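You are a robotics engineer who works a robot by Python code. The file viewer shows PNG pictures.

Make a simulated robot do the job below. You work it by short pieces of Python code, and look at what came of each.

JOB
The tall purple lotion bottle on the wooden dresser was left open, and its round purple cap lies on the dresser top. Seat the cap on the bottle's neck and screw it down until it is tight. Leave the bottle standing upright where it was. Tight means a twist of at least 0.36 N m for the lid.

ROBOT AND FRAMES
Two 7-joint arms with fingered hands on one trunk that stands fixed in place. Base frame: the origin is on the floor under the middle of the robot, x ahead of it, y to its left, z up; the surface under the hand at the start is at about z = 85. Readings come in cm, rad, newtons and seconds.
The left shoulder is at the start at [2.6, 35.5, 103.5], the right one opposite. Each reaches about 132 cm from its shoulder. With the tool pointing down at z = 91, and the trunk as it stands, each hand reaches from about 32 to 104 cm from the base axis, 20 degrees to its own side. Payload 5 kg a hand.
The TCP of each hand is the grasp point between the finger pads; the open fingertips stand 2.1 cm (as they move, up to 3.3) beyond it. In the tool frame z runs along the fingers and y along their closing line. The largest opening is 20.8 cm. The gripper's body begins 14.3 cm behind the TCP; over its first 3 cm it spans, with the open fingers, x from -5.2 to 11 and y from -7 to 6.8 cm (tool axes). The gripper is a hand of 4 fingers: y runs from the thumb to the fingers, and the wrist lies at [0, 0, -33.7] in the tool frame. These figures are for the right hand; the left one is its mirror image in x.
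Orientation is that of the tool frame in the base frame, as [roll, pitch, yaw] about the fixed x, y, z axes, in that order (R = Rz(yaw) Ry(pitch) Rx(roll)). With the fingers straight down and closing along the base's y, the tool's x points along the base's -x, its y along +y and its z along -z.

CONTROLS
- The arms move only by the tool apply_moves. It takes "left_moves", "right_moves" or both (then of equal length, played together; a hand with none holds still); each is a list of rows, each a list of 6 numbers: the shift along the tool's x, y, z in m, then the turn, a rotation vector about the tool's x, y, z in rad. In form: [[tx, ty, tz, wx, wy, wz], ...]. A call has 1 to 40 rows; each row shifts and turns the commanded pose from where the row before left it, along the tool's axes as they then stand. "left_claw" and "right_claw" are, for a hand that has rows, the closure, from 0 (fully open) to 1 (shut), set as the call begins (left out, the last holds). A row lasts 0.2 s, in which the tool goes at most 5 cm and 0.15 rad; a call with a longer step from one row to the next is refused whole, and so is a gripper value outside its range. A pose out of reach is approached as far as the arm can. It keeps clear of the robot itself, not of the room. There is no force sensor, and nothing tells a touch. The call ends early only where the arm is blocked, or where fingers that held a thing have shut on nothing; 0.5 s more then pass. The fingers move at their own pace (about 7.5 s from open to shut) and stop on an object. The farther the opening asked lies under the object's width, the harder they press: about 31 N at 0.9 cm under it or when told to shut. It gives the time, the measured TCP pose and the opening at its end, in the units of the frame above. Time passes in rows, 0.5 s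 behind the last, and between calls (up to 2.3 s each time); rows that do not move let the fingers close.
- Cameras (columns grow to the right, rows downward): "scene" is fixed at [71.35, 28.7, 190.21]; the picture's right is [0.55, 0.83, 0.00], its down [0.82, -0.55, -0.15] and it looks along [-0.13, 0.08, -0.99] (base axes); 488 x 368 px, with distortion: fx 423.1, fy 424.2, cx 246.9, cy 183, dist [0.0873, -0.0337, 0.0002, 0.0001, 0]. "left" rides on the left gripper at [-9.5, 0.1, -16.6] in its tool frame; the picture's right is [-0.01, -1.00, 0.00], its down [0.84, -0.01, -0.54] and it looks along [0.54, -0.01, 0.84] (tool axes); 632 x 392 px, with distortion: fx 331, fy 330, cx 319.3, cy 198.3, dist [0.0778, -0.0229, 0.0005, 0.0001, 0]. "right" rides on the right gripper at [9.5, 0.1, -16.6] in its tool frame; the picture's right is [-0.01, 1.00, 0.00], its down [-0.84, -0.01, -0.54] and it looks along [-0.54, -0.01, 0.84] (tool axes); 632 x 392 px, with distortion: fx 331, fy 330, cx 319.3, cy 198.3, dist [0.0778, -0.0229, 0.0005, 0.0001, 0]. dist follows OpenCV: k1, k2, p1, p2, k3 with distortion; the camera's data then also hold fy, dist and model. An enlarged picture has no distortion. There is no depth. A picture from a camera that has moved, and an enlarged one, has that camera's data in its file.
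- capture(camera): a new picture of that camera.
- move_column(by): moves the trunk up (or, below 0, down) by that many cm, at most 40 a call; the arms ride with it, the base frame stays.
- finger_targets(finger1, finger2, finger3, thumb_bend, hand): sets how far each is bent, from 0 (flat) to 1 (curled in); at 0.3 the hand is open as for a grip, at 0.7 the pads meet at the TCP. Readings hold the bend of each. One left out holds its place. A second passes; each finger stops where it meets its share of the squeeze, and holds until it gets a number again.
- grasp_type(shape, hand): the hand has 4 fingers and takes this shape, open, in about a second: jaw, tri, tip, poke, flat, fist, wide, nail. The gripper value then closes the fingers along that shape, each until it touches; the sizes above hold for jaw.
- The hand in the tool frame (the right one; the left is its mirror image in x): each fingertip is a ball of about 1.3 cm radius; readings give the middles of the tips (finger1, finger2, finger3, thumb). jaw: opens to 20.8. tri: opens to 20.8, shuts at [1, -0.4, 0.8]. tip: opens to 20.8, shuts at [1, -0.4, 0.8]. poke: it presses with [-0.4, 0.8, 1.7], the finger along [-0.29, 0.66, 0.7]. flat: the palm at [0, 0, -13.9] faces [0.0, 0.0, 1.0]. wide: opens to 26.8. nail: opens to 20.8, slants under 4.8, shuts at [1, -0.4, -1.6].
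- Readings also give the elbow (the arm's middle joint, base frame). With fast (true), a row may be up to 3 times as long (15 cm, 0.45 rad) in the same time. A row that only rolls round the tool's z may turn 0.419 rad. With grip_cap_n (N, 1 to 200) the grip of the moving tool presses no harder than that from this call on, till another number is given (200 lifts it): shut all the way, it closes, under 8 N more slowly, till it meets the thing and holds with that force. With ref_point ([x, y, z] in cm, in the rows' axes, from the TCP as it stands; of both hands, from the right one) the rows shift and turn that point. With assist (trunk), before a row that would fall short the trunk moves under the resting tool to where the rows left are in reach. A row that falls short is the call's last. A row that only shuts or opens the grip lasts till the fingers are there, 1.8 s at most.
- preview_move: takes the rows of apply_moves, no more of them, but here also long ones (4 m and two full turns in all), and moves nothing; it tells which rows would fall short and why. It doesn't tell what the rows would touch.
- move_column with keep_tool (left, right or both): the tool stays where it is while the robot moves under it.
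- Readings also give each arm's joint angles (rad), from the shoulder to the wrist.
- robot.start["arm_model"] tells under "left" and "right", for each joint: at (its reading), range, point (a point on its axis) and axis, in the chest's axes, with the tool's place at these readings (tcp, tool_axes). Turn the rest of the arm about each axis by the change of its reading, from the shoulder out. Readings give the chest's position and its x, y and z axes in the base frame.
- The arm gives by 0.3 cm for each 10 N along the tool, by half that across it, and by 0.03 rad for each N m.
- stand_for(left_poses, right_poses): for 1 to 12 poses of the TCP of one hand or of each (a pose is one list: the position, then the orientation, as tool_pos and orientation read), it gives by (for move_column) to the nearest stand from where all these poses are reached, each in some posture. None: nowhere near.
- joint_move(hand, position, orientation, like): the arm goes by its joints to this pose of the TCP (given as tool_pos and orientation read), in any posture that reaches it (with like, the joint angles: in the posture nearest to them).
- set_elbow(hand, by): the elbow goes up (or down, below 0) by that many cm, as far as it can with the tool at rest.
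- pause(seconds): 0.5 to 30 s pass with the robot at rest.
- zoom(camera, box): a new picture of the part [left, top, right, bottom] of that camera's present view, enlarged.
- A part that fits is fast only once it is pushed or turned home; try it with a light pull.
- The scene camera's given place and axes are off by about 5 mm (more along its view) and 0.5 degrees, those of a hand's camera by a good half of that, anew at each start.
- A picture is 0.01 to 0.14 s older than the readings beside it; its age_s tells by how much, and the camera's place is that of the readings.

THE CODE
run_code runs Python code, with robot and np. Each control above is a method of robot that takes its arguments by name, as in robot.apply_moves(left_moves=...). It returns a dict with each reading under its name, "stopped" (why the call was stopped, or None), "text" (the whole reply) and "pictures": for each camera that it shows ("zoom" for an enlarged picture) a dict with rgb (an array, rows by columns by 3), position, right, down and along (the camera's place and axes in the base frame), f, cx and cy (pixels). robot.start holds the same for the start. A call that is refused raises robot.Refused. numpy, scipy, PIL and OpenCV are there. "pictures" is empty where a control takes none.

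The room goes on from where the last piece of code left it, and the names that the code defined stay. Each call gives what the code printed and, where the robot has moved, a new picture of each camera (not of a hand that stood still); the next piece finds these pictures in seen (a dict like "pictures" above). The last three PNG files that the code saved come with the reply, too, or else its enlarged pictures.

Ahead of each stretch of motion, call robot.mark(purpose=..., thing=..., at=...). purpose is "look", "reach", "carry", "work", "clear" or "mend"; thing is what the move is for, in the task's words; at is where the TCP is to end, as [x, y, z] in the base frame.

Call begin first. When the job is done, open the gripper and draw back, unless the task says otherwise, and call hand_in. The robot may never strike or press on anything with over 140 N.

Request:
begin()

```text
The code runs in /workdir/runs/start0.
time: 0.0
left_tool_pos: [64.16, 60.18, 125.89]
left_orientation: [3.141, -0.001, -2.78]
left_width: 20.77
left_shape: jaw
left_bend: [0.3, 0.3, 0.3, 0.3]
left_fingertips: [[-2.94, 11.67, 0.77], [2.89, 11.73, 0.75], [2.79, -11.66, 0.86], [-2.89, -11.84, 0.8]]
left_joint angles: [-0.314, 2.548, 0.476, 1.129, -0.705, 1.864, -1.1]
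left_elbow: [19.83, 62.4, 143.15]
right_tool_pos: [67.5, 0.06, 122.74]
right_orientation: [3.141, 0.0, -2.782]
right_width: 20.79
right_shape: jaw
right_bend: [0.3, 0.3, 0.3, 0.3]
right_fingertips: [[2.88, 11.46, 0.93], [-2.85, 11.56, 0.87], [-2.94, -11.6, 0.91], [2.91, -11.67, 0.78]]
right_joint angles: [2.248, 0.042, -1.51, 0.925, 2.08, -2.011, -0.911]
right_elbow: [43.07, -33.78, 134.86]
trunk travel left (down, up): [-41.3, 20.8]
chest position: [0.61, 0.05, 103.51]
chest axes: [[0.9998, 0.0, -0.0219], [0.0, 1.0, 0.0], [0.0219, 0.0, 0.9998]]
at 0 s; pictures: scene, right, left
```

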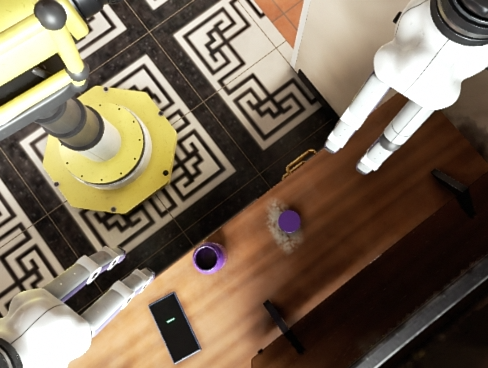

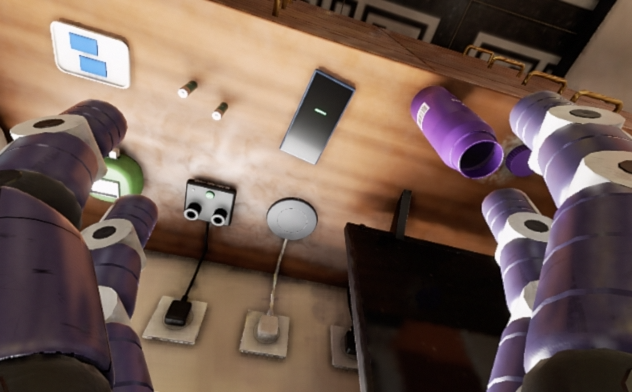

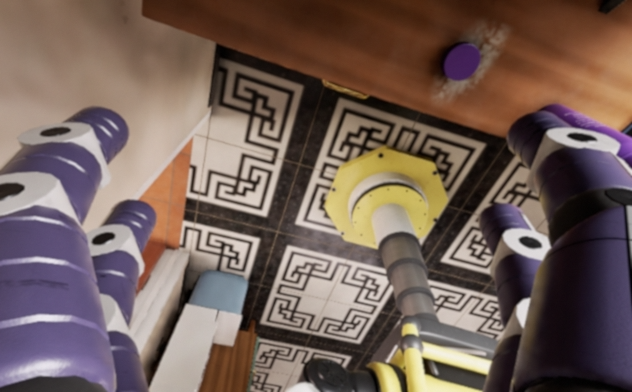

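```python
print(robot.start.keys())
for k,v in robot.start['pictures'].items():
    print(k,{a:b for a,b in v.items() if a!='rgb'})
print(robot.start['arm_model'])
z1=robot.zoom(camera='scene',box=[180,185,320,290])
z2=robot.zoom(camera='right',box=[390,70,570,200])
z3=robot.zoom(camera='left',box=[420,15,540,105])
for z in (z1,z2,z3):
    print({a:b for a,b in z['pictures']['zoom'].items() if a!='rgb'}, z['pictures']['zoom']['rgb'].shape)
```

```text
dict_keys(['stopped', 'text', 'time', 'left_tool_pos', 'left_orientation', 'left_width', 'left_shape', 'left_bend', 'left_fingertips', 'left_joint angles', 'left_elbow', 'right_tool_pos', 'right_orientation', 'right_width', 'right_shape', 'right_bend', 'right_fingertips', 'right_joint angles', 'right_elbow', 'trunk travel left (down, up)', 'chest position', 'chest axes', 'pictures', 'arm_model'])
scene {'position': array([ 71.35,  28.7 , 190.21]), 'right': array([0.5541, 0.8324, 0.    ]), 'down': array([ 0.8229, -0.5478, -0.1509]), 'along': array([-0.1256,  0.0836, -0.9885]), 'f': 423.1, 'cx': 246.9, 'cy': 183.0, 'fy': 424.2, 'dist': array([ 0.0873, -0.0337,  0.0002,  0.0001,  0.    ]), 'model': 'radial', 'age_s': 0.04}
right {'position': array([ 58.48,  -3.29, 139.38]), 'right': array([-0.3392,  0.9407,  0.0016]), 'down': array([0.792 , 0.2847, 0.5401]), 'along': array([ 0.5077,  0.1845, -0.8416]), 'f': 331.0, 'cx': 319.3, 'cy': 198.3, 'fy': 330.0, 'dist': array([ 0.0778, -0.0229,  0.0005,  0.0001,  0.    ]), 'model': 'radial', 'age_s': 0.043}
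left {'position': array([ 72.95,  63.86, 142.33]), 'right': array([ 0.368 , -0.9298,  0.0013]), 'down': array([-0.7843, -0.3097,  0.5377]), 'along': array([-0.4995, -0.1989, -0.8431]), 'f': 331.0, 'cx': 319.3, 'cy': 198.3, 'fy': 330.0, 'dist': array([ 0.0778, -0.0229,  0.0005,  0.0001,  0.    ]), 'model': 'radial', 'age_s': 0.039}
{'left': {'at': [-0.31416, 2.54748, 0.47682, 1.12905, -0.70581, 1.86331, -1.10008], 'range': [[-1.15192, 2.96706], [-0.40143, 2.56563], [-2.56563, 2.56563], [0.03491, 2.51327], [-2.86234, 2.86234], [-2.00713, 2.00713], [-3.00197, 3.00197]], 'point': [[2.0, 26.86, 0.0], [2.0, 35.53, 0.0], [5.92, 44.09, 12.05], [18.49, 62.64, 40.05], [32.11, 63.55, 47.41], [62.34, 60.21, 57.31], [62.46, 60.21, 51.81]], 'axis': [[0.0, -1.0, 0.0], [0.9511, 0.0, -0.309], [-0.2561, -0.5597, -0.7881], [0.2828, 0.7363, -0.6148], [-0.9451, 0.1045, -0.3096], [0.1091, 0.994, 0.0026], [-0.0224, -0.0001, 0.9997]], 'slides': [False, False, False, False, False, False, False], 'tcp': [63.09, 60.22, 23.6], 'tool_axes': [[-0.9352, -0.3536, -0.021], [-0.3535, 0.9354, -0.0078], [0.0224, 0.0001, -0.9997]]}, 'right': {'at': [2.24833, 0.04189, -1.50901, 0.92537, 2.08061, -2.00992, -0.91019], 'range': [[-1.15192, 2.96706], [-0.40143, 2.56563], [-2.56563, 2.56563], [0.03491, 2.51327], [-2.86234, 2.86234], [-2.00713, 2.00713], [-3.00197, 3.00197]], 'point': [[2.0, -26.86, 0.0], [2.0, -35.53, 0.0], [13.9, -36.17, 9.57], [41.65, -33.96, 32.19], [50.95, -24.7, 40.45], [65.78, -0.03, 54.4], [65.9, -0.03, 48.9]], 'axis': [[0.0, -1.0, 0.0], [0.6268, 0.0, -0.7792], [0.7785, -0.0419, 0.6263], [-0.6276, -0.0616, 0.7761], [0.4634, 0.7714, 0.436], [0.8523, -0.5227, 0.0189], [0.0224, 0.0004, -0.9997]], 'slides': [False, False, False, False, False, False, False], 'tcp': [66.53, -0.01, 20.69], 'tool_axes':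 [[-0.9356, -0.3524, -0.0211], [-0.3523, 0.9358, -0.0075], [0.0224, 0.0004, -0.9997]]}}
{'position': array([ 71.35,  28.7 , 190.21]), 'right': array([0.5541, 0.8324, 0.    ]), 'down': array([ 0.8229, -0.5478, -0.1509]), 'along': array([-0.1256,  0.0836, -0.9885]), 'f': 1478.0, 'cx': 233.2, 'cy': -2.8, 'age_s': 0.04} (372, 488, 3)
{'position': array([ 58.48,  -3.29, 139.38]), 'right': array([-0.3392,  0.9407,  0.0016]), 'down': array([0.792 , 0.2847, 0.5401]), 'along': array([ 0.5077,  0.1845, -0.8416]), 'f': 1001.6, 'cx': -155.9, 'cy': 384.2, 'age_s': 0.043} (389, 632, 3)
{'position': array([ 72.95,  63.86, 142.33]), 'right': array([ 0.368 , -0.9298,  0.0013]), 'down': array([-0.7843, -0.3097,  0.5377]), 'along': array([-0.4995, -0.1989, -0.8431]), 'f': 1455.4, 'cx': -369.8, 'cy': 788.2, 'age_s': 0.039} (389, 632, 3)
at 0 s; pictures: 002_zoom.png, 003_zoom.png, 004_zoom.png
```

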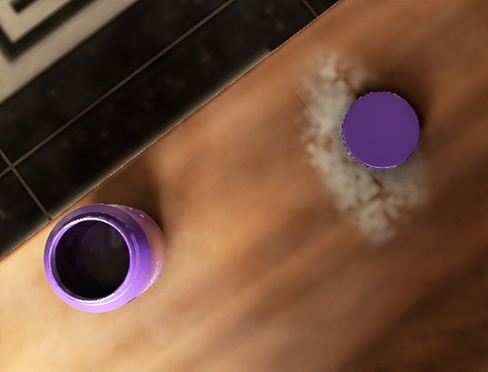

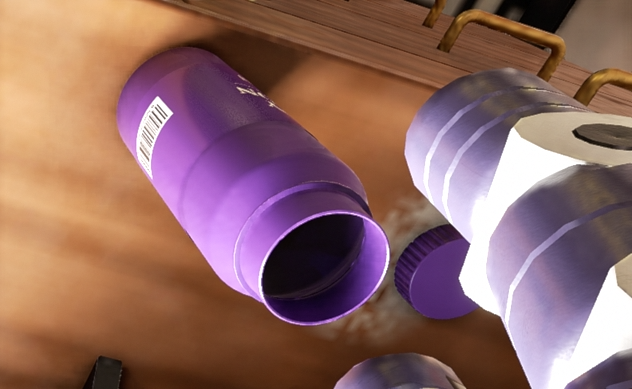

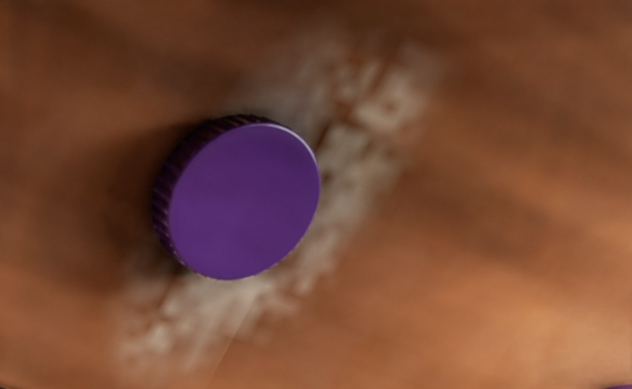

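```python
import cv2
from PIL import Image
from scipy.spatial.transform import Rotation as Rot
from scipy.optimize import least_squares
def ray(c,u,v):
    if 'dist' in c and c['dist'] is not None:
        K=np.array([[c['f'],0,c['cx']],[0,c.get('fy',c['f']),c['cy']],[0,0,1]])
        x,y=cv2.undistortPoints(np.array([[[u,v]]],float),K,np.array(c['dist']))[0,0]
    else:
        x=(u-c['cx'])/c['f'];y=(v-c['cy'])/c['f']
    d=np.array(c['along'])+x*np.array(c['right'])+y*np.array(c['down'])
    return np.array(c['position']),d/np.linalg.norm(d)
def proj(c,P):
    P=np.atleast_2d(P)-np.array(c['position'])
    X=np.stack([P@c['right'],P@c['down'],P@c['along']],1)
    if 'dist' in c and c['dist'] is not None:
        K=np.array([[c['f'],0,c['cx']],[0,c.get('fy',c['f']),c['cy']],[0,0,1]])
        return cv2.projectPoints(X,np.zeros(3),np.zeros(3),K,np.array(c['dist']))[0][:,0]
    return np.stack([X[:,0]/X[:,2]*c['f']+c['cx'],X[:,1]/X[:,2]*c['f']+c['cy']],1)
def tri(*rs):
    A=np.zeros((3,3));b=np.zeros(3)
    for o,d in rs:
        M=np.eye(3)-np.outer(d,d);A+=M;b+=M@o
    p=np.linalg.solve(A,b)
    return p,[np.linalg.norm(np.cross(p-o,d)) for o,d in rs]
def atz(r,z):
    o,d=r;return o+d*(z-o[2])/d[2]
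S,Rr,L=[z['pictures']['zoom'] for z in (z1,z2,z3)]
print('mouth',tri(ray(S,92,259),ray(Rr,324,268)))
print('cap',tri(ray(S,382,130),ray(L,244,201)))
Sb=robot.zoom(camera='scene',box=[178,234,242,282])['pictures']['zoom']
Sc=robot.zoom(camera='scene',box=[258,198,322,246])['pictures']['zoom']
Rb=robot.zoom(camera='right',box=[400,78,545,188])['pictures']['zoom']
```

```text
mouth (array([ 68.56458596,  20.73834729, 103.34090581]), [np.float64(0.02050928141905365), np.float64(0.020509281419041243)])
cap (array([71.66190843, 40.58985967, 89.44490267]), [np.float64(0.1028876563282363), np.float64(0.10288765632826805)])
at 0 s; pictures: 005_zoom.png, 006_zoom.png, 007_zoom.png
```

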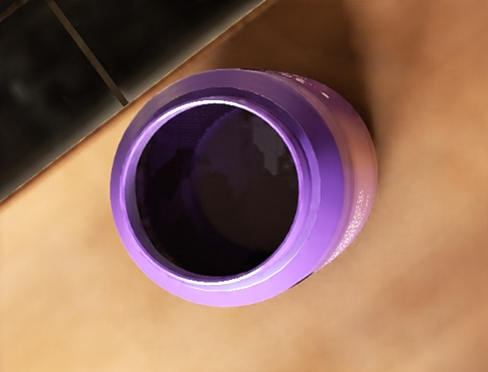

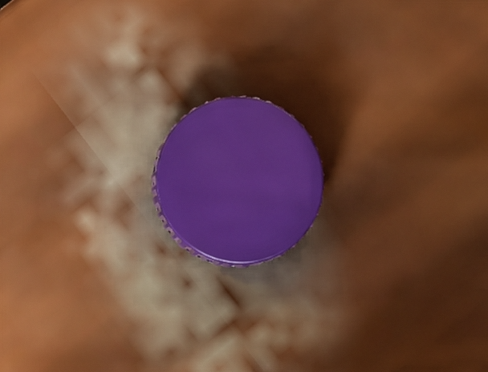

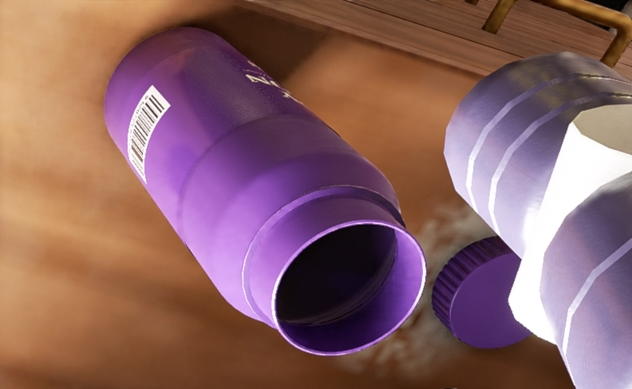

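```python
def circ(c,r,n=120):
    t=np.linspace(0,2*np.pi,n);return np.array(c)+r*np.stack([np.cos(t),np.sin(t),0*t],1)
def overlay(c,curves,name,s=2,crop=None):
    im=cv2.resize(np.ascontiguousarray(c['rgb']),None,fx=s,fy=s,interpolation=cv2.INTER_CUBIC)
    cols=[(0,255,0),(255,255,0),(0,255,255),(255,0,0),(255,255,255),(255,128,0)]
    for i,P in enumerate(curves):
        uv=(proj(c,P)+0.5)*s-0.5
        for p in uv: cv2.circle(im,(int(round(p[0])),int(round(p[1]))),1,cols[i%6],-1)
    if crop is not None: im=im[crop[1]*s:crop[3]*s,crop[0]*s:crop[2]*s]
    Image.fromarray(im).save(name)
def fitc(obs,x0):
    def f(x):
        out=[]
        for c,pts in obs:
            for u,v in pts:
                p=atz(ray(c,u,v),x[2]);out.append(np.hypot(*(p[:2]-x[:2]))-x[3])
        return out
    r=least_squares(f,x0);return r.x,np.round(r.fun,2)
mouthS=[(123,188),(212,100),(302,190),(212,282)]
mouthR=[(272,305),(327,355),(426,268),(370,220)]
print(fitc([(Sb,mouthS),(Rb,mouthR)],[68.5,20.7,103,2.6]))
capS=[(156,181),(240,97),(323,180),(239,264)]
capL=[(169,218),(222,279),(320,182),(265,123)]
capR=[(449,315),(487,347),(510,253),(470,275)]
print(fitc([(Sc,capS),(L,capL)],[71.6,40.6,89,2.8]))
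print(fitc([(Sc,capS),(Rb,capR)],[71.6,40.6,89,2.8]))
print(fitc([(L,capL),(Rb,capR)],[71.6,40.6,89,2.8]))
B=np.array([68.56,20.74])
overlay(Rb,[circ([*B,103.3],2.7),circ([*B,101.2],2.7),circ([*B,98],3.6),circ([*B,87.3],3.5),circ([*B,85],3.5),circ([71.66,40.59,89.44],2.7)],'a.png')
overlay(Sb,[circ([*B,103.3],2.7),circ([*B,101.2],2.7),circ([*B,98],3.6),circ([*B,87.3],3.5),circ([*B,85],3.5)],'b.png')
overlay(L,[circ([71.66,40.59,89.44],2.7),circ([71.66,40.59,87.7],2.7)],'c.png')
```

```text
(array([ 68.56062874,  20.64577196, 103.53257045,   2.43569404]), array([-0.07, -0.03, -0.07, -0.11,  0.1 ,  0.09,  0.04,  0.05]))
(array([71.60819684, 40.55353097, 89.40656149,  2.56349625]), array([-0.03, -0.08,  0.11,  0.14,  0.01,  0.08, -0.08, -0.14]))
(array([71.73465474, 41.1117415 , 84.70377729,  2.71054928]), array([ 0.  , -0.02,  0.01,  0.03, -0.  , -0.02,  0.05, -0.05]))
(array([71.33434264, 39.39086181, 86.77755716,  2.6165335 ]), array([-0.02, -0.04,  0.11,  0.13, -0.1 , -0.11,  0.11, -0.06]))
at 0 s; pictures: a.png, b.png, c.png
```

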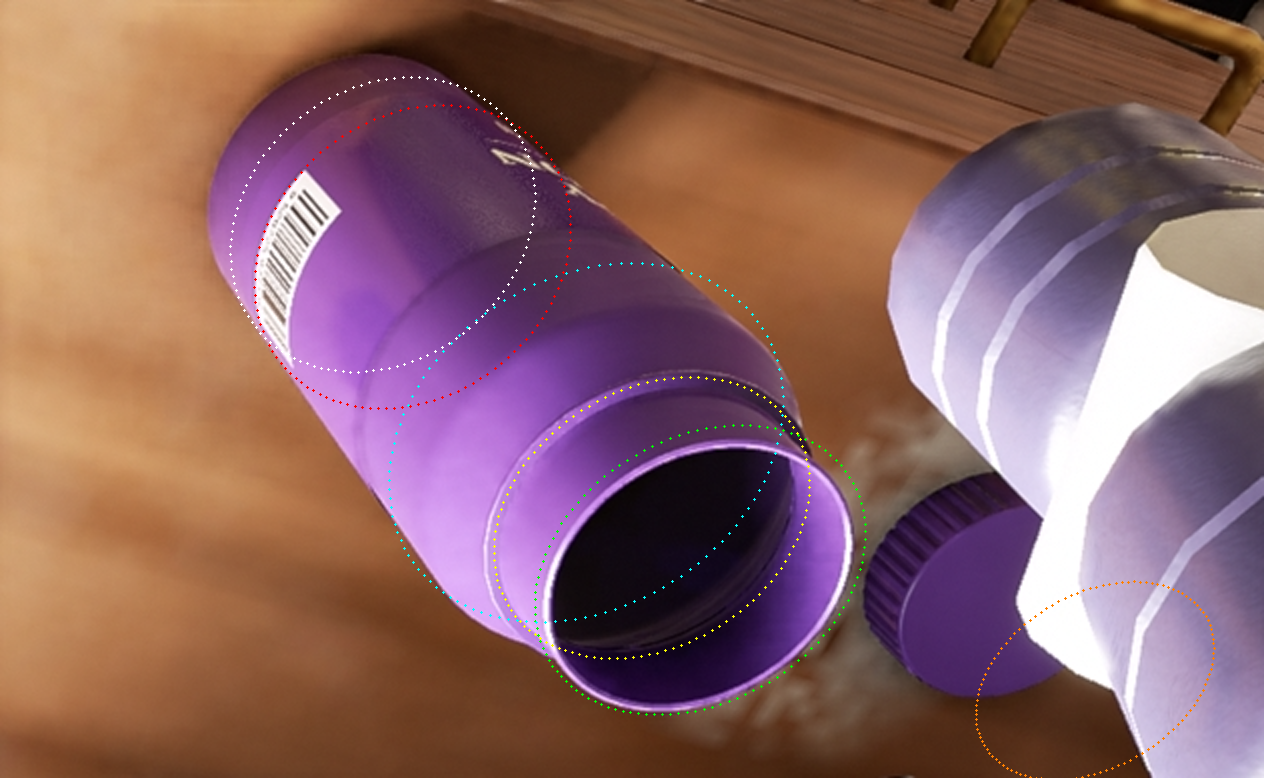

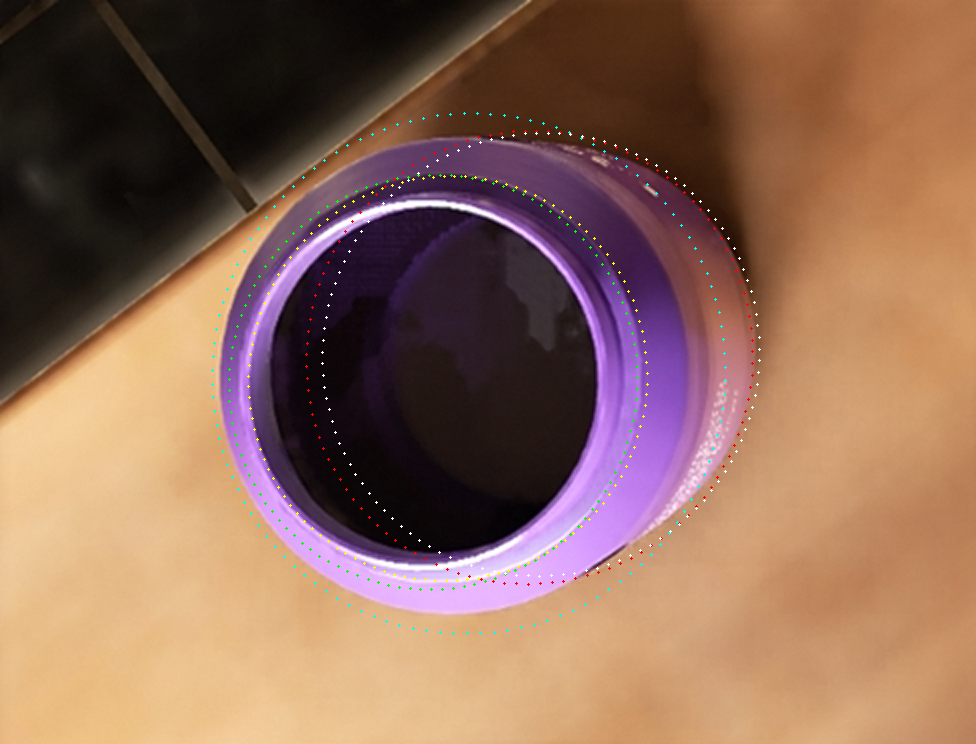

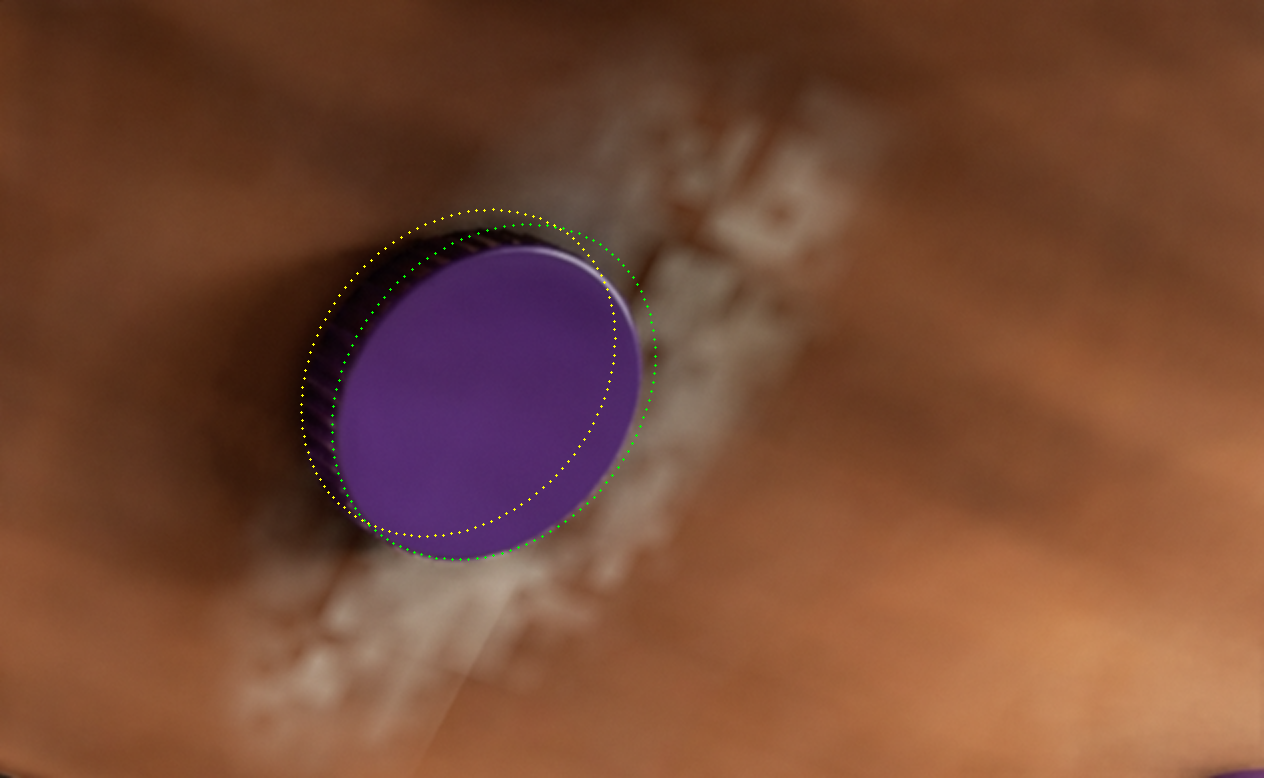

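```python
Sp=robot.zoom(camera='scene',box=[130,280,246,367])['pictures']['zoom']
Rp=robot.zoom(camera='right',box=[230,58,410,170])['pictures']['zoom']
St=robot.zoom(camera='scene',box=[240,130,488,367])['pictures']['zoom']
```

```text
at 0 s; pictures: 008_zoom.png, 009_zoom.png, 010_zoom.png
```

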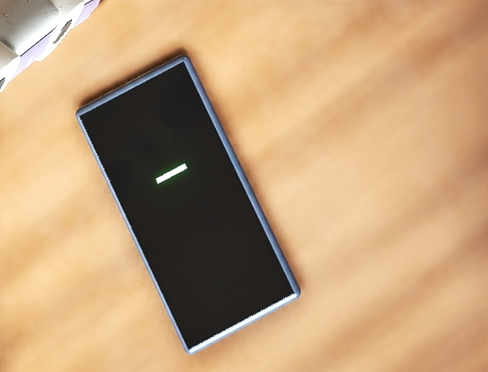

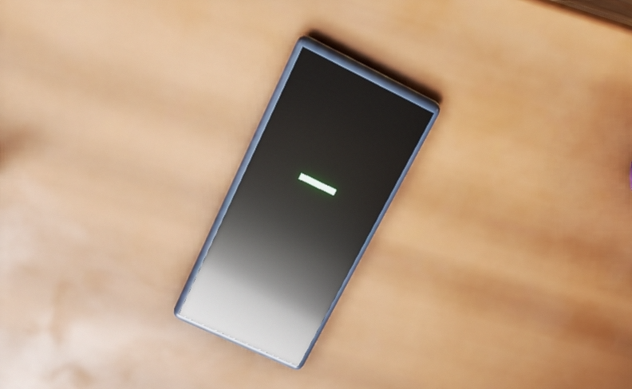

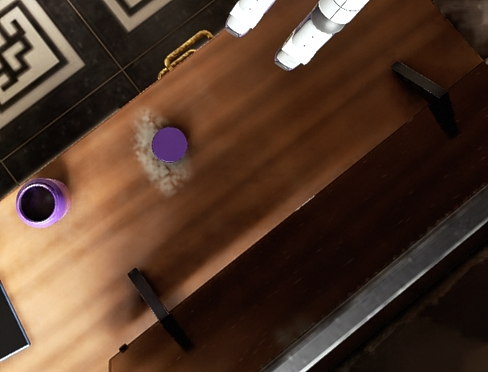

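```python
Sf=robot.zoom(camera='scene',box=[140,0,360,165])['pictures']['zoom']
Lf=robot.zoom(camera='left',box=[180,30,500,230])['pictures']['zoom']
overlay(Sf,[],'a.png');overlay(Lf,[],'b.png')
```

```text
at 0 s; pictures: a.png, b.png
```

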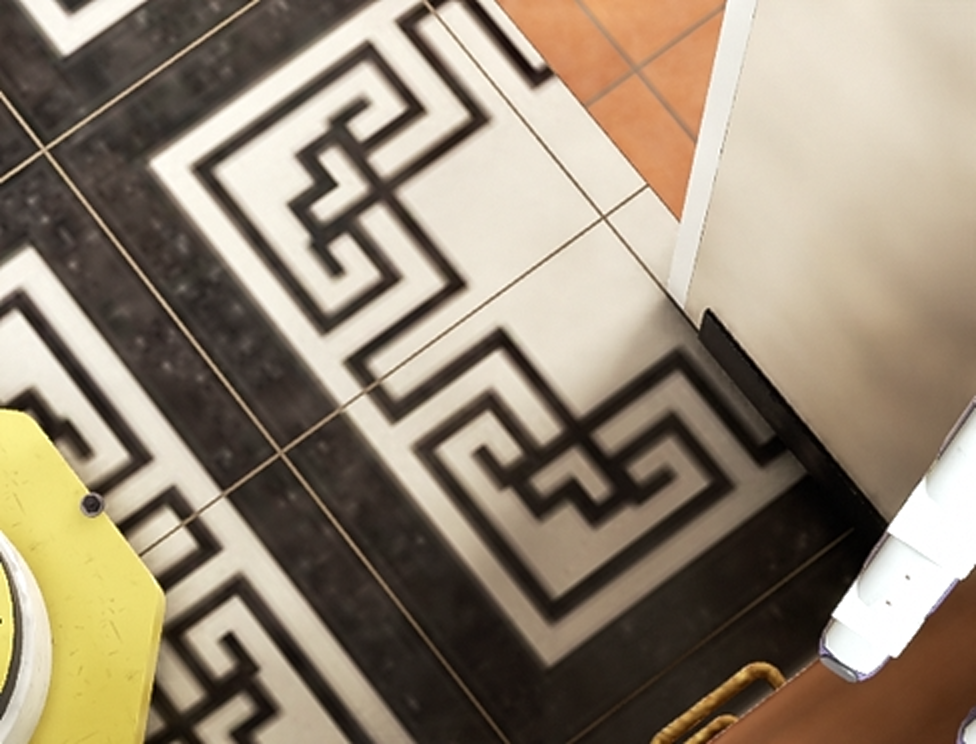

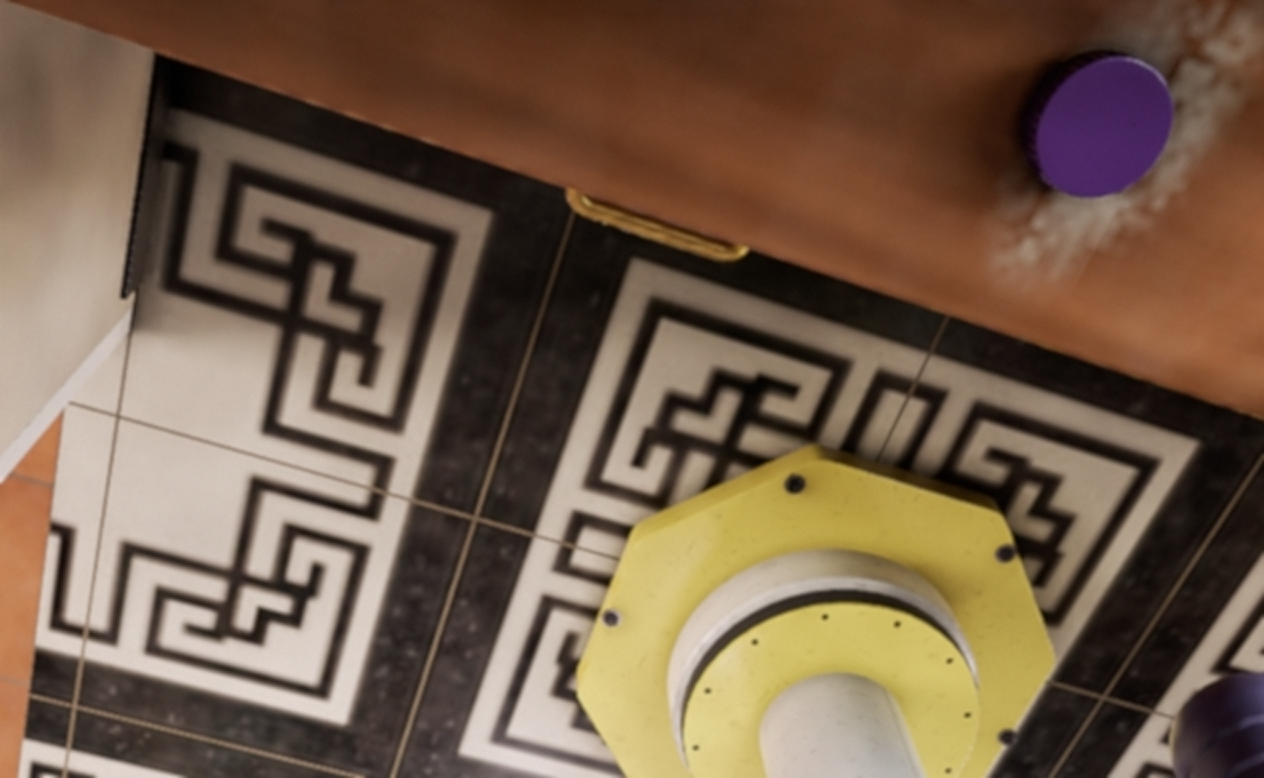

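```python
def adj(c,e):
    # e: shift (cam axes, cm), rotvec (cam axes)
    M=np.stack([c['right'],c['down'],c['along']],1)
    M2=M@Rot.from_rotvec(e[3:6]).as_matrix()
    d=dict(c);d['position']=np.array(c['position'])+M@e[:3];d['right'],d['down'],d['along']=M2.T
    return d
pts=[([('s',Sp,(79,116)),('r',Rp,(303,47))],'ph'),([('s',Sp,(184,61)),('r',Rp,(434,113))],'ph'),([('s',Sp,(294,293)),('r',Rp,(298,364))],'ph'),([('s',Sp,(189,350)),('r',Rp,(181,313))],'ph'),([('s',Sp,(171.5,173.5)),('r',Rp,(317.5,184))],'ph'),
 ([('s',Sf,(281/2,453/2)),('l',Lf,(476/2,517/2))],'fl'),([('s',Sf,(604/2,216/2)),('l',Lf,(118/2,417/2))],'fl'),([('s',Sf,(548/2,668/2)),('l',Lf,(494/2,211/2))],'fl'),([('s',Sf,(148/2,163/2)),('l',Lf,(346/2,726/2))],'fl')]
def f(x):
    E={'s':x[0:6],'r':x[6:12],'l':x[12:18]};m=x[18:22];cp=x[22:26];zp=x[26];out=[]
    out+=list(E['s'][:3]/[.4,.4,.7])+list(E['s'][3:]/.007)
    for k in 'rl': out+=list(E[k][:3]/.25)+list(E[k][3:]/.004)
    for ob,t in pts:
        z=zp if t=='ph' else 0
        P=[atz(ray(adj(c,E[k]),*uv),z) for k,c,uv in ob]
        out+=list((P[0]-P[1])[:2]/(0.1 if t=='ph' else .3))
    for q,obs in ((m,[('s',Sb,mouthS),('r',Rb,mouthR)]),(cp,[('s',Sc,capS),('l',L,capL),('r',Rb,capR)])):
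        for k,c,pp in obs:
            for uv in pp:
                p=atz(ray(adj(c,E[k]),*uv),q[2]);out.append((np.hypot(*(p[:2]-q[:2]))-q[3])/.06)
    return out
r=least_squares(f,np.r_[np.zeros(18),68.5,20,104,2.4,71.4,39.5,87,2.6,86])
np.set_printoptions(precision=3,suppress=True,linewidth=160)
print(r.x[:18].reshape(3,6),r.x[18:],r.cost)
Es,Er,El=r.x[:6],r.x[6:12],r.x[12:18];m=r.x[18:22];cp=r.x[22:26]
B=m[:2]
overlay(adj(Rb,Er),[circ(m[:3],m[3]),circ([*B,m[2]-1.8],2.7),circ([*B,100],3.2),circ([*B,97],3.4),circ([*B,85],3.3),circ(cp[:3],cp[3]),circ(cp[:3]-[0,0,1.7],2.75)],'a.png')
overlay(adj(Sb,Es),[circ(m[:3],m[3]),circ([*B,m[2]-1.8],2.7),circ([*B,100],3.2),circ([*B,97],3.4),circ([*B,85],3.3)],'b.png')
overlay(adj(L,El),[circ(cp[:3],cp[3]),circ(cp[:3]-[0,0,1.7],2.75)],'c.png')
sc=adj(robot.start['pictures']['scene'],Es)
print('edge',atz(ray(sc,160,270),85),atz(ray(sc,320,152),85))
print('phone',[atz(ray(adj(Sp,Es),*p[0][0][2]),86) for p in pts[:4]])
print('tvfoot',atz(ray(sc,267,302),86),atz(ray(sc,435,172),86))
for z in (120,130,140,150):print('tvtop',atz(ray(sc,380,367),z),atz(ray(sc,487,270),z))
print('tvbottom',atz(ray(sc,255,357),91),atz(ray(sc,450,200),91))
```

```text
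[[-0.242  0.033 -0.397 -0.004 -0.01  -0.001]
 [ 0.006  0.051  0.077 -0.001 -0.001  0.001]
 [-0.067  0.     0.034  0.001 -0.002 -0.001]] [ 68.291  19.6   105.071   2.367  71.39   39.552  86.687   2.657  85.353] 4.465695237573607
edge [63.682  6.779 85.   ] [61.241 56.067 85.   ]
phone [array([69.461,  0.384, 86.   ]), array([70.174,  6.954, 86.   ]), array([84.22,  5.39, 86.  ]), array([83.558, -1.108, 86.   ])]
tvfoot [84.198 24.349 86.   ] [81.045 76.187 86.   ]
tvtop [ 97.485  34.943 120.   ] [ 94.834  57.699 120.   ]
tvtop [ 93.775  34.023 130.   ] [ 91.499  53.556 130.   ]
tvtop [ 90.065  33.103 140.   ] [ 88.165  49.412 140.   ]
tvtop [ 86.355  32.183 150.   ] [ 84.83   45.269 150.   ]
tvbottom [91.743 15.818 91.   ] [87.674 72.722 91.   ]
at 0 s; pictures: a.png, b.png, c.png
```

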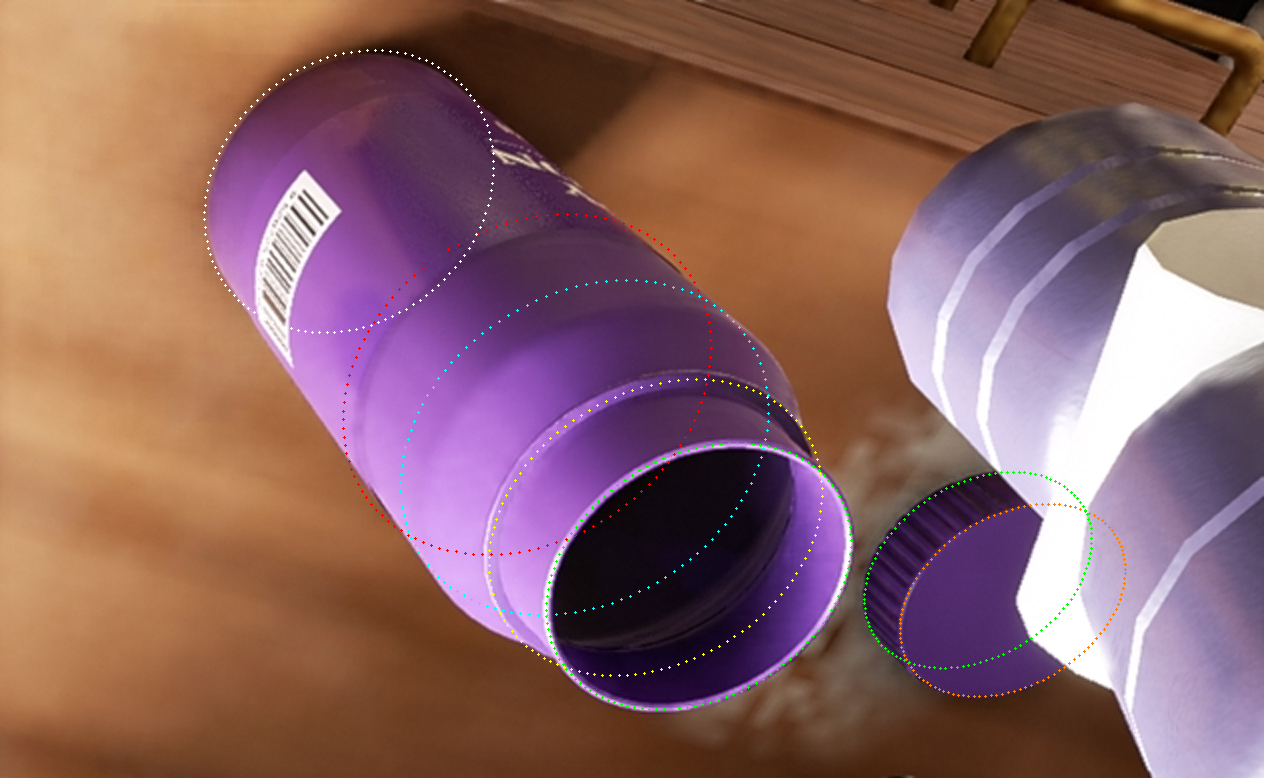

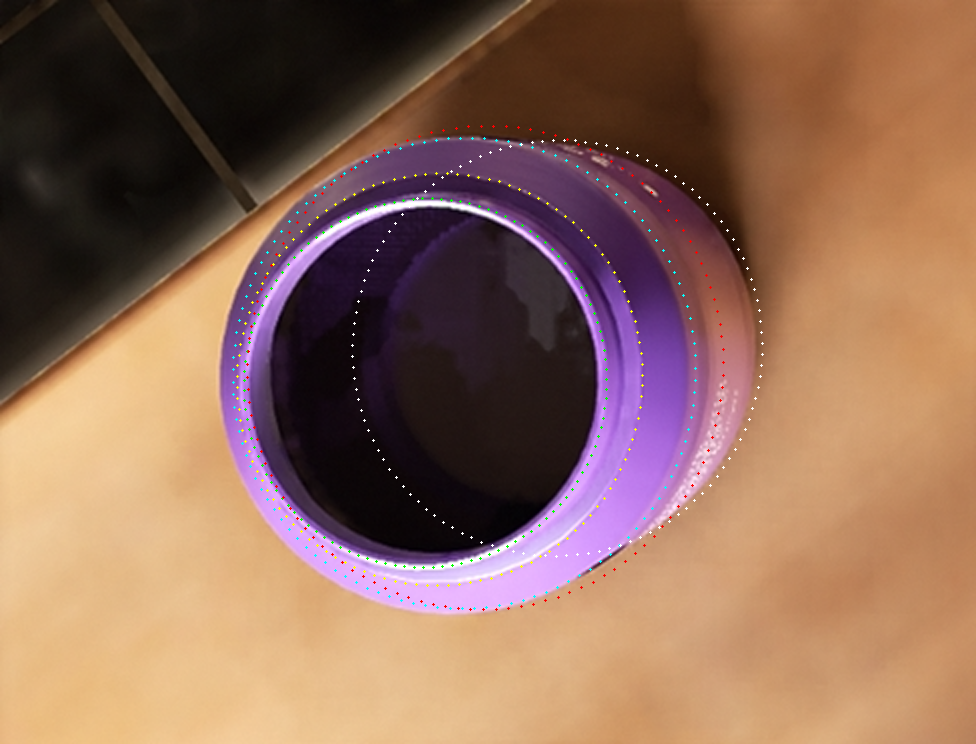

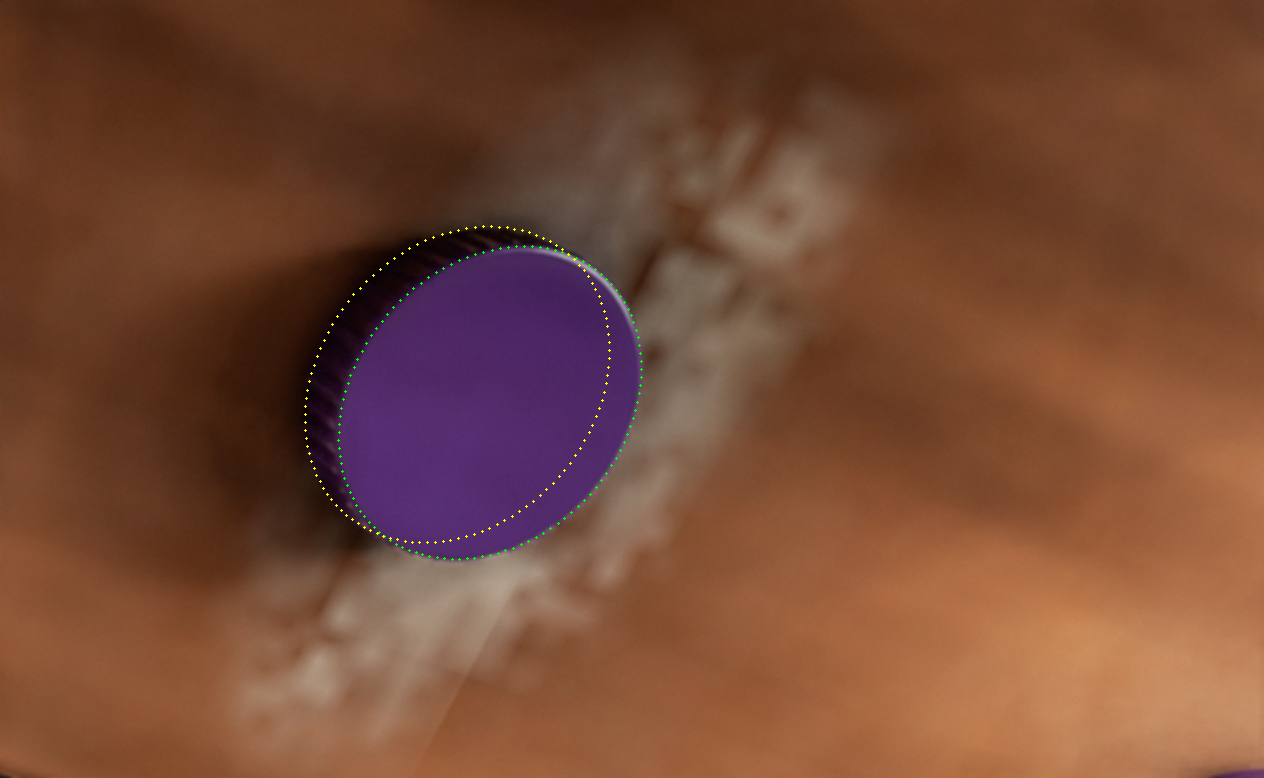

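```python
def RO(o): return Rot.from_euler('xyz',o)
st=robot.start
cmd={h:(np.array(st[h+'_tool_pos'],float),RO(st[h+'_orientation'])) for h in ('left','right')}
def rows_of(start,poses):
    p,R=start;out=[]
    for q,Q in poses:
        out.append([float(a) for a in np.r_[R.inv().apply(q-p)/100,(R.inv()*Q).as_rotvec()]]);p,R=q,Q
    return out
def ease(n,a=0.2):
    t=(np.arange(n)+.5)/n;v=np.minimum(1,np.minimum(t,1-t)/a);return np.cumsum(v)/v.sum()
def bez(P,s):
    P=[np.array(p,float) for p in P]
    while len(P)>1:P=[(1-s)*a+s*b for a,b in zip(P,P[1:])]
    return P[0]
def path(start,ctrl,R1,n,spin=None,a=0.2):
    p,R=start
    if spin is None:
        w=(R1*R.inv()).as_rotvec();return [(bez([p]+ctrl,s),Rot.from_rotvec(w*s)*R) for s in ease(n,a)]
    w=(R1*(Rot.from_rotvec([0,0,spin])*R).inv()).as_rotvec()
    return [(bez([p]+ctrl,s),Rot.from_rotvec(w*s)*Rot.from_rotvec([0,0,spin*s])*R) for s in ease(n,a)]
def down(yaw): return RO([np.pi,0,yaw])
def side(a):
    z=np.array([np.cos(a),np.sin(a),0]);x=np.array([0,0,-1.]);return Rot.from_matrix(np.stack([x,np.cross(z,x),z],1))
A=np.radians(30);dA=np.array([np.cos(A),np.sin(A),0])
G=np.array([*B,93.5])-1.3*dA
n=28
pl=path(cmd['left'],[[70,40,116],[71.4,39.55,95]],down(0.35),n,spin=0.35+2.78)
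pr=path(cmd['right'],[[56,8,106],G-9*dA+[0,0,1.5]],side(A),n)
rl=rows_of(cmd['left'],pl);rr=rows_of(cmd['right'],pr)
print(np.abs(rl).max(0),np.abs(rr).max(0))
for p,R in pr[::3]+pr[-1:]:
    T=p+R.apply([[sx*2.9,sy*11.7,.8] for sx in(1,-1) for sy in (1,-1)])
    cam=p+R.apply([[11,7,-14.3],[11,-7,-14.3]])
    print(p,'tipdist',np.hypot(*(T[:,:2]-B).T).min().round(1),'cam',cam[1],'wrist',p+R.apply([0,0,-33.7]))
print(robot.preview_move(left_moves=rl,right_moves=rr)['text'])
el=[(np.array([71.4,39.55,87.8]),down(.35)),(np.array([71.4,39.55,111]),down(.35)),(np.array([*B,107]),down(.35))]
er=[(G,side(A))]*3
ex=[[0,0,0,0,0,1.0]]*5+[[0,0,0,0,0,.5]]
pv=robot.preview_move(left_moves=rows_of(cmd['left'],pl+el)+ex,right_moves=rows_of(cmd['right'],pr+er)+[[0]*6]*6)
print(pv)
```

```text
[0.011 0.015 0.017 0.    0.    0.14 ] [0.009 0.009 0.013 0.006 0.07  0.006]
[ 67.409   0.123 122.607] tipdist 7.8 cam [ 59.503 -10.35  136.83 ] wrist [ 67.225   0.014 156.306]
[ 66.095   1.065 120.631] tipdist 7.5 cam [ 57.113 -10.02  133.704] wrist [ 63.062  -0.405 154.162]
[ 63.703   2.991 116.652] tipdist 7.8 cam [ 52.834  -9.233 126.992] wrist [ 54.891  -1.325 148.892]
[ 61.641   5.014 112.565] tipdist 9.0 cam [ 49.337  -8.191 119.547] wrist [ 47.038  -2.287 142.047]
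[ 60.11    6.983 108.683] tipdist 10.7 cam [ 47.054  -6.905 112.024] wrist [ 40.417  -3.088 134.109]
[ 59.111   8.899 105.007] tipdist 12.2 cam [ 46.019  -5.346 104.585] wrist [ 35.254  -3.606 125.259]
[ 58.645  10.761 101.536] tipdist 13.5 cam [46.234 -3.498 97.395] wrist [ 31.733  -3.734 115.727]
[58.71  12.571 98.271] tipdist 14.5 cam [47.668 -1.359 90.621] wrist [ 29.991  -3.382 105.78 ]
[59.149 13.986 95.796] tipdist 15.0 cam [49.663  0.561 85.584] wrist [29.935 -2.707 97.687]
[59.371 14.45  95.   ] tipdist 15.1 cam [50.487  1.238 84.   ] wrist [30.186 -2.4   95.   ]
[59.371 14.45  95.   ] tipdist 15.1 cam [50.487  1.238 84.   ] wrist [30.186 -2.4   95.   ]
every row is in reach
left fingertips at the last pose, as now bent (base frame): [[72.8, 27.6, 94.0], [78.2, 29.6, 94.1], [70.2, 51.6, 94.1], [64.7, 49.6, 94.0]]
right fingertips at the last pose, as now bent (base frame): [[54.4, 24.9, 92.0], [54.4, 24.9, 97.8], [66.0, 4.8, 97.9], [66.0, 4.7, 92.1]]
{'stopped': None, 'text': 'left hand would fall short: row 31, 32, 33, 34, 35, 36, 37 (row 31: joint 2 at its end (1 is at the shoulder); short by 6.7 cm and 0.0 rad; another posture of the arm reaches the last pose; with assist the robot looks for a place from which the rows are in reach)\nleft fingertips at the last pose, as now bent (base frame): [[77.7, 12.0, 106.0], [80.2, 17.3, 106.1], [59.0, 27.2, 106.0], [56.5, 22.0, 106.0]]\nright fingertips at the last pose, as now bent (base frame): [[62.2, 29.4, 90.5], [62.2, 29.4, 96.3], [73.8, 9.3, 96.4], [73.8, 9.2, 90.6]]', 'left hand would fall short': 'row 31, 32, 33, 34, 35, 36, 37 (row 31: joint 2 at its end (1 is at the shoulder); short by 6.7 cm and 0.0 rad; another posture of the arm reaches the last pose; with assist the robot looks for a place from which the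 rows are in reach)', 'left fingertips at the last pose, as now bent (base frame)': [[77.7, 12.0, 106.0], [80.2, 17.3, 106.1], [59.0, 27.2, 106.0], [56.5, 22.0, 106.0]], 'right fingertips at the last pose, as now bent (base frame)': [[62.2, 29.4, 90.5], [62.2, 29.4, 96.3], [73.8, 9.3, 96.4], [73.8, 9.2, 90.6]], 'pictures': {}}
at 0 s; pictures: scene
```

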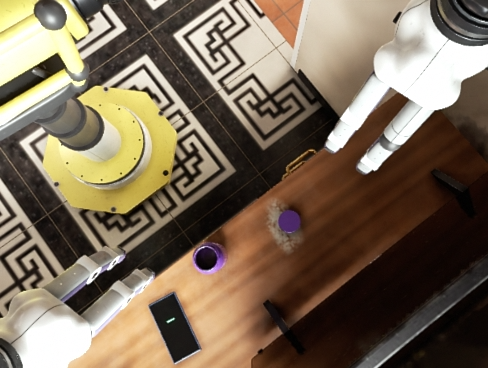

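```python
AM=robot.start['arm_model']
def fk(h,q,chest=None):
    M=AM[h];pts=np.array(M['point'],float);ax=np.array(M['axis'],float);tcp=np.array(M['tcp'],float);T=np.array(M['tool_axes'],float)
    for i in range(7):
        R=Rot.from_rotvec(ax[i]/np.linalg.norm(ax[i])*(q[i]-M['at'][i]));o=pts[i].copy()
        if i<6:
            pts[i+1:]=o+R.apply(pts[i+1:]-o);ax[i+1:]=R.apply(ax[i+1:])
        tcp=o+R.apply(tcp-o);T=R.apply(T)
    cpos,cax=chest if chest is not None else (np.array(st['chest position']),np.array(st['chest axes']))
    return cpos+tcp@cax,Rot.from_matrix((T@cax).T),cpos+pts@cax
def ik(h,p,R,q0,chest=None,w=0.02):
    lo,hi=np.array(AM[h]['range']).T
    def f(q):
        t,Q,_=fk(h,q,chest);return np.r_[t-p,30*(Q*R.inv()).as_rotvec(),w*(q-q0)]
    r=least_squares(f,np.clip(q0,lo+.011,hi-.011),bounds=(lo+.01,hi-.01));return r.x,np.linalg.norm(r.fun[:6])
for h in('left','right'):print(fk(h,st[h+'_joint angles'])[0],fk(h,st[h+'_joint angles'])[2])
q0=np.array(st['left_joint angles']);q0[6]=2
for dz in (-10,0,10,20):
    ch=(np.array(st['chest position'])+[0,0,dz],np.array(st['chest axes']))
    for P in ([71.4,39.55,87.8],[*B,110],[*B,106]):
        q,e=ik('left',np.array(P),down(0),q0,ch);print(dz,P,q,round(e,2))
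print(robot.stand_for(right_poses=[[71.4,39.55,87.8,np.pi,0,0],[*B,110,np.pi,0,0]])['text'])
print(robot.preview_move(right_moves=rows_of(cmd['right'],[(np.array([71.4,39.55,110]),down(-2.78)),(np.array([71.4,39.55,87.8]),down(-2.78))]))['text'])
print('wall',atz(ray(sc,291,68),0),atz(ray(sc,330,118),0))
try: print(robot.preview_move(left_moves=rows_of(cmd['left'],el),assist='trunk')['text'])
except Exception as e: print(e)
```

```text
[ 64.174  60.261 125.725] [[  2.61   26.91  103.466]
 [  2.61   35.58  103.466]
 [  6.792  44.133 115.433]
 [ 19.973  62.67  143.161]
 [ 33.752  63.582 150.219]
 [ 64.197  60.251 159.444]
 [ 64.191  60.251 153.943]]
[ 67.618  -0.036 122.696] [[  2.61  -26.81  103.466]
 [  2.61  -35.48  103.466]
 [ 14.72  -36.122 112.77 ]
 [ 42.969 -33.915 134.765]
 [ 52.461 -24.661 142.812]
 [ 67.623   0.001 156.416]
 [ 67.62   -0.008 150.915]]
-10 [71.4, 39.55, 87.8] [-0.593  2.556  0.664  1.577 -0.809  1.389  2.125] 0.0
-10 [np.float64(68.29127138226235), np.float64(19.59984761117853), 110] [-0.877  2.556  1.571  1.47  -1.03   1.827  2.568] 6.12
-10 [np.float64(68.29127138226235), np.float64(19.59984761117853), 106] [-0.92   2.556  1.571  1.506 -1.056  1.813  2.587] 5.0
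0 [71.4, 39.55, 87.8] [-0.655  2.556  0.59   1.674 -0.853  1.217  2.155] 0.0
0 [np.float64(68.29127138226235), np.float64(19.59984761117853), 110] [-0.989  2.556  1.571  1.559 -1.1    1.788  2.616] 3.53
0 [np.float64(68.29127138226235), np.float64(19.59984761117853), 106] [-1.037  2.556  1.571  1.592 -1.133  1.77   2.636] 2.69
10 [71.4, 39.55, 87.8] [-0.758  2.556  0.552  1.728 -0.931  1.069  2.203] 0.0
10 [np.float64(68.29127138226235), np.float64(19.59984761117853), 110] [-1.113  2.556  1.571  1.638 -1.19   1.742  2.664] 1.61
10 [np.float64(68.29127138226235), np.float64(19.59984761117853), 106] [-1.142  2.556  1.537  1.667 -1.215  1.702  2.674] 1.04
20 [71.4, 39.55, 87.8] [-0.895  2.556  0.543  1.74  -1.035  0.948  2.262] 0.0
20 [np.float64(68.29127138226235), np.float64(19.59984761117853), 110] [-1.142  2.556  1.428  1.709 -1.226  1.597  2.676] 0.54
20 [np.float64(68.29127138226235), np.float64(19.59984761117853), 106] [-1.142  2.556  1.354  1.737 -1.237  1.52   2.678] 0.47
by: None
right hand would fall short: row 1, 2 (row 1: the arm would meet the robot's body; short by 28.5 cm and 0.0 rad; no clear posture reaches the last pose from here; it does with the tool turned by [0.471, -0.209, 0.0] rad about the base axes; with assist the robot looks for a place from which the rows are in reach)
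right fingertips at the last pose, as now bent (base frame): [[64.6, 49.3, 86.9], [70.0, 51.3, 86.9], [78.3, 29.6, 86.9], [72.9, 27.5, 87.0]]
wall [12.531 89.927  0.   ] [42.55  91.261  0.   ]
left hand would fall short: row 3 (row 3: joint 2 at its end (1 is at the shoulder); short by 6.8 cm and 0.0 rad; another posture of the arm reaches the last pose; with assist the robot looks for a place from which the rows are in reach)
left fingertips at the last pose, as now bent (base frame): [[69.6, 7.7, 106.0], [75.0, 9.6, 106.0], [67.0, 31.6, 106.0], [61.6, 29.6, 106.0]]
at 0 s; pictures: scene
```

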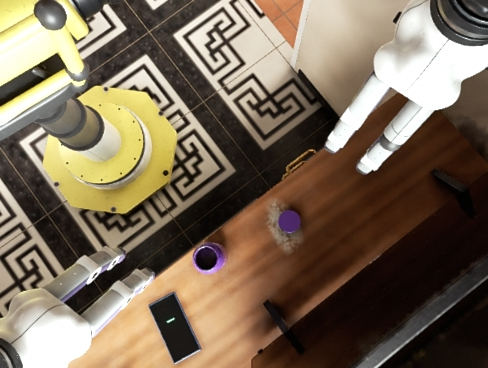

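```python
def pv_left(W,yaw=0.35,turn=5.4,n=12):
    P=[(np.array([70,45,112.]),down(-1.2)),(np.array([71.4,39.55,95]),down(yaw)),(np.array([71.4,39.55,87.8]),down(yaw))]
    P+=path(P[-1],[[71.4,39.55,112],[*W,110]],down(yaw),n)
    P+=[(np.array([*W,106.]),down(yaw))]
    rows=rows_of(cmd['left'],P)+[[0,0,0,0,0,turn/18]]*18
    return robot.preview_move(left_moves=rows)['text'].split('\n')[0]
for y in (19.6,23,24,25,26,27,28,30):
    print(y,pv_left([68.0,y]))
for yaw in (0.1,0.35,0.6,0.8):
    print(yaw,pv_left([68,28.5],yaw,6.3))
```

```text
19.6 left hand would fall short: row 13, 14, 15, 16, 17, 18, 19, 20, 21, 22, 23, 24, 25, 26, 27, 28, 29, 30, 31, 32, 33, 34 (row 13: joint 2 at its end (1 is at the shoulder); short by 3.8 cm and 0.0 rad; another posture of the arm reaches the last pose; with assist the robot looks for a place from which the rows are in reach)
23 left hand would fall short: row 13, 14, 15, 16, 17, 18, 19, 20, 21, 22, 23, 24, 25, 26, 27, 28, 29, 30, 31, 32, 33, 34 (row 13: joint 2 at its end (1 is at the shoulder); short by 0.8 cm and 0.0 rad; another posture of the arm reaches the last pose; with assist the robot looks for a place from which the rows are in reach)
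24 left hand would fall short: row 14, 15 (row 14: joint 2 at its end (1 is at the shoulder); short by 1.7 cm and 0.0 rad; another posture of the arm reaches the last pose; with assist the robot looks for a place from which the rows are in reach)
25 left hand would fall short: row 14, 15 (row 14: joint 2 at its end (1 is at the shoulder); short by 0.4 cm and 0.0 rad; another posture of the arm reaches the last pose; with assist the robot looks for a place from which the rows are in reach)
26 every row is in reach
27 every row is in reach
28 every row is in reach
30 every row is in reach
0.1 left hand would fall short: row 33, 34 (row 33: joint 1, 7 at its end (1 is at the shoulder); short by 0.2 cm and 0.262 rad; another posture of the arm reaches the last pose; with assist the robot looks for a place from which the rows are in reach)
0.35 left hand would fall short: row 34 (row 34: joint 1, 7 at its end (1 is at the shoulder); short by 0.1 cm and 0.349 rad; another posture of the arm reaches the last pose; with assist the robot looks for a place from which the rows are in reach)
0.6 left hand would fall short: row 34 (row 34: joint 1, 7 at its end (1 is at the shoulder); short by 0.1 cm and 0.105 rad; another posture of the arm reaches the last pose; with assist the robot looks for a place from which the rows are in reach)
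0.8 left hand would fall short: row 11, 12, 13, 14, 15, 16, 17 (row 11: joint 2, 7 at its end (1 is at the shoulder); short by 1.1 cm and 0.0 rad; another posture of the arm reaches the last pose; with assist the robot looks for a place from which the rows are in reach)
at 0 s; pictures: scene
```

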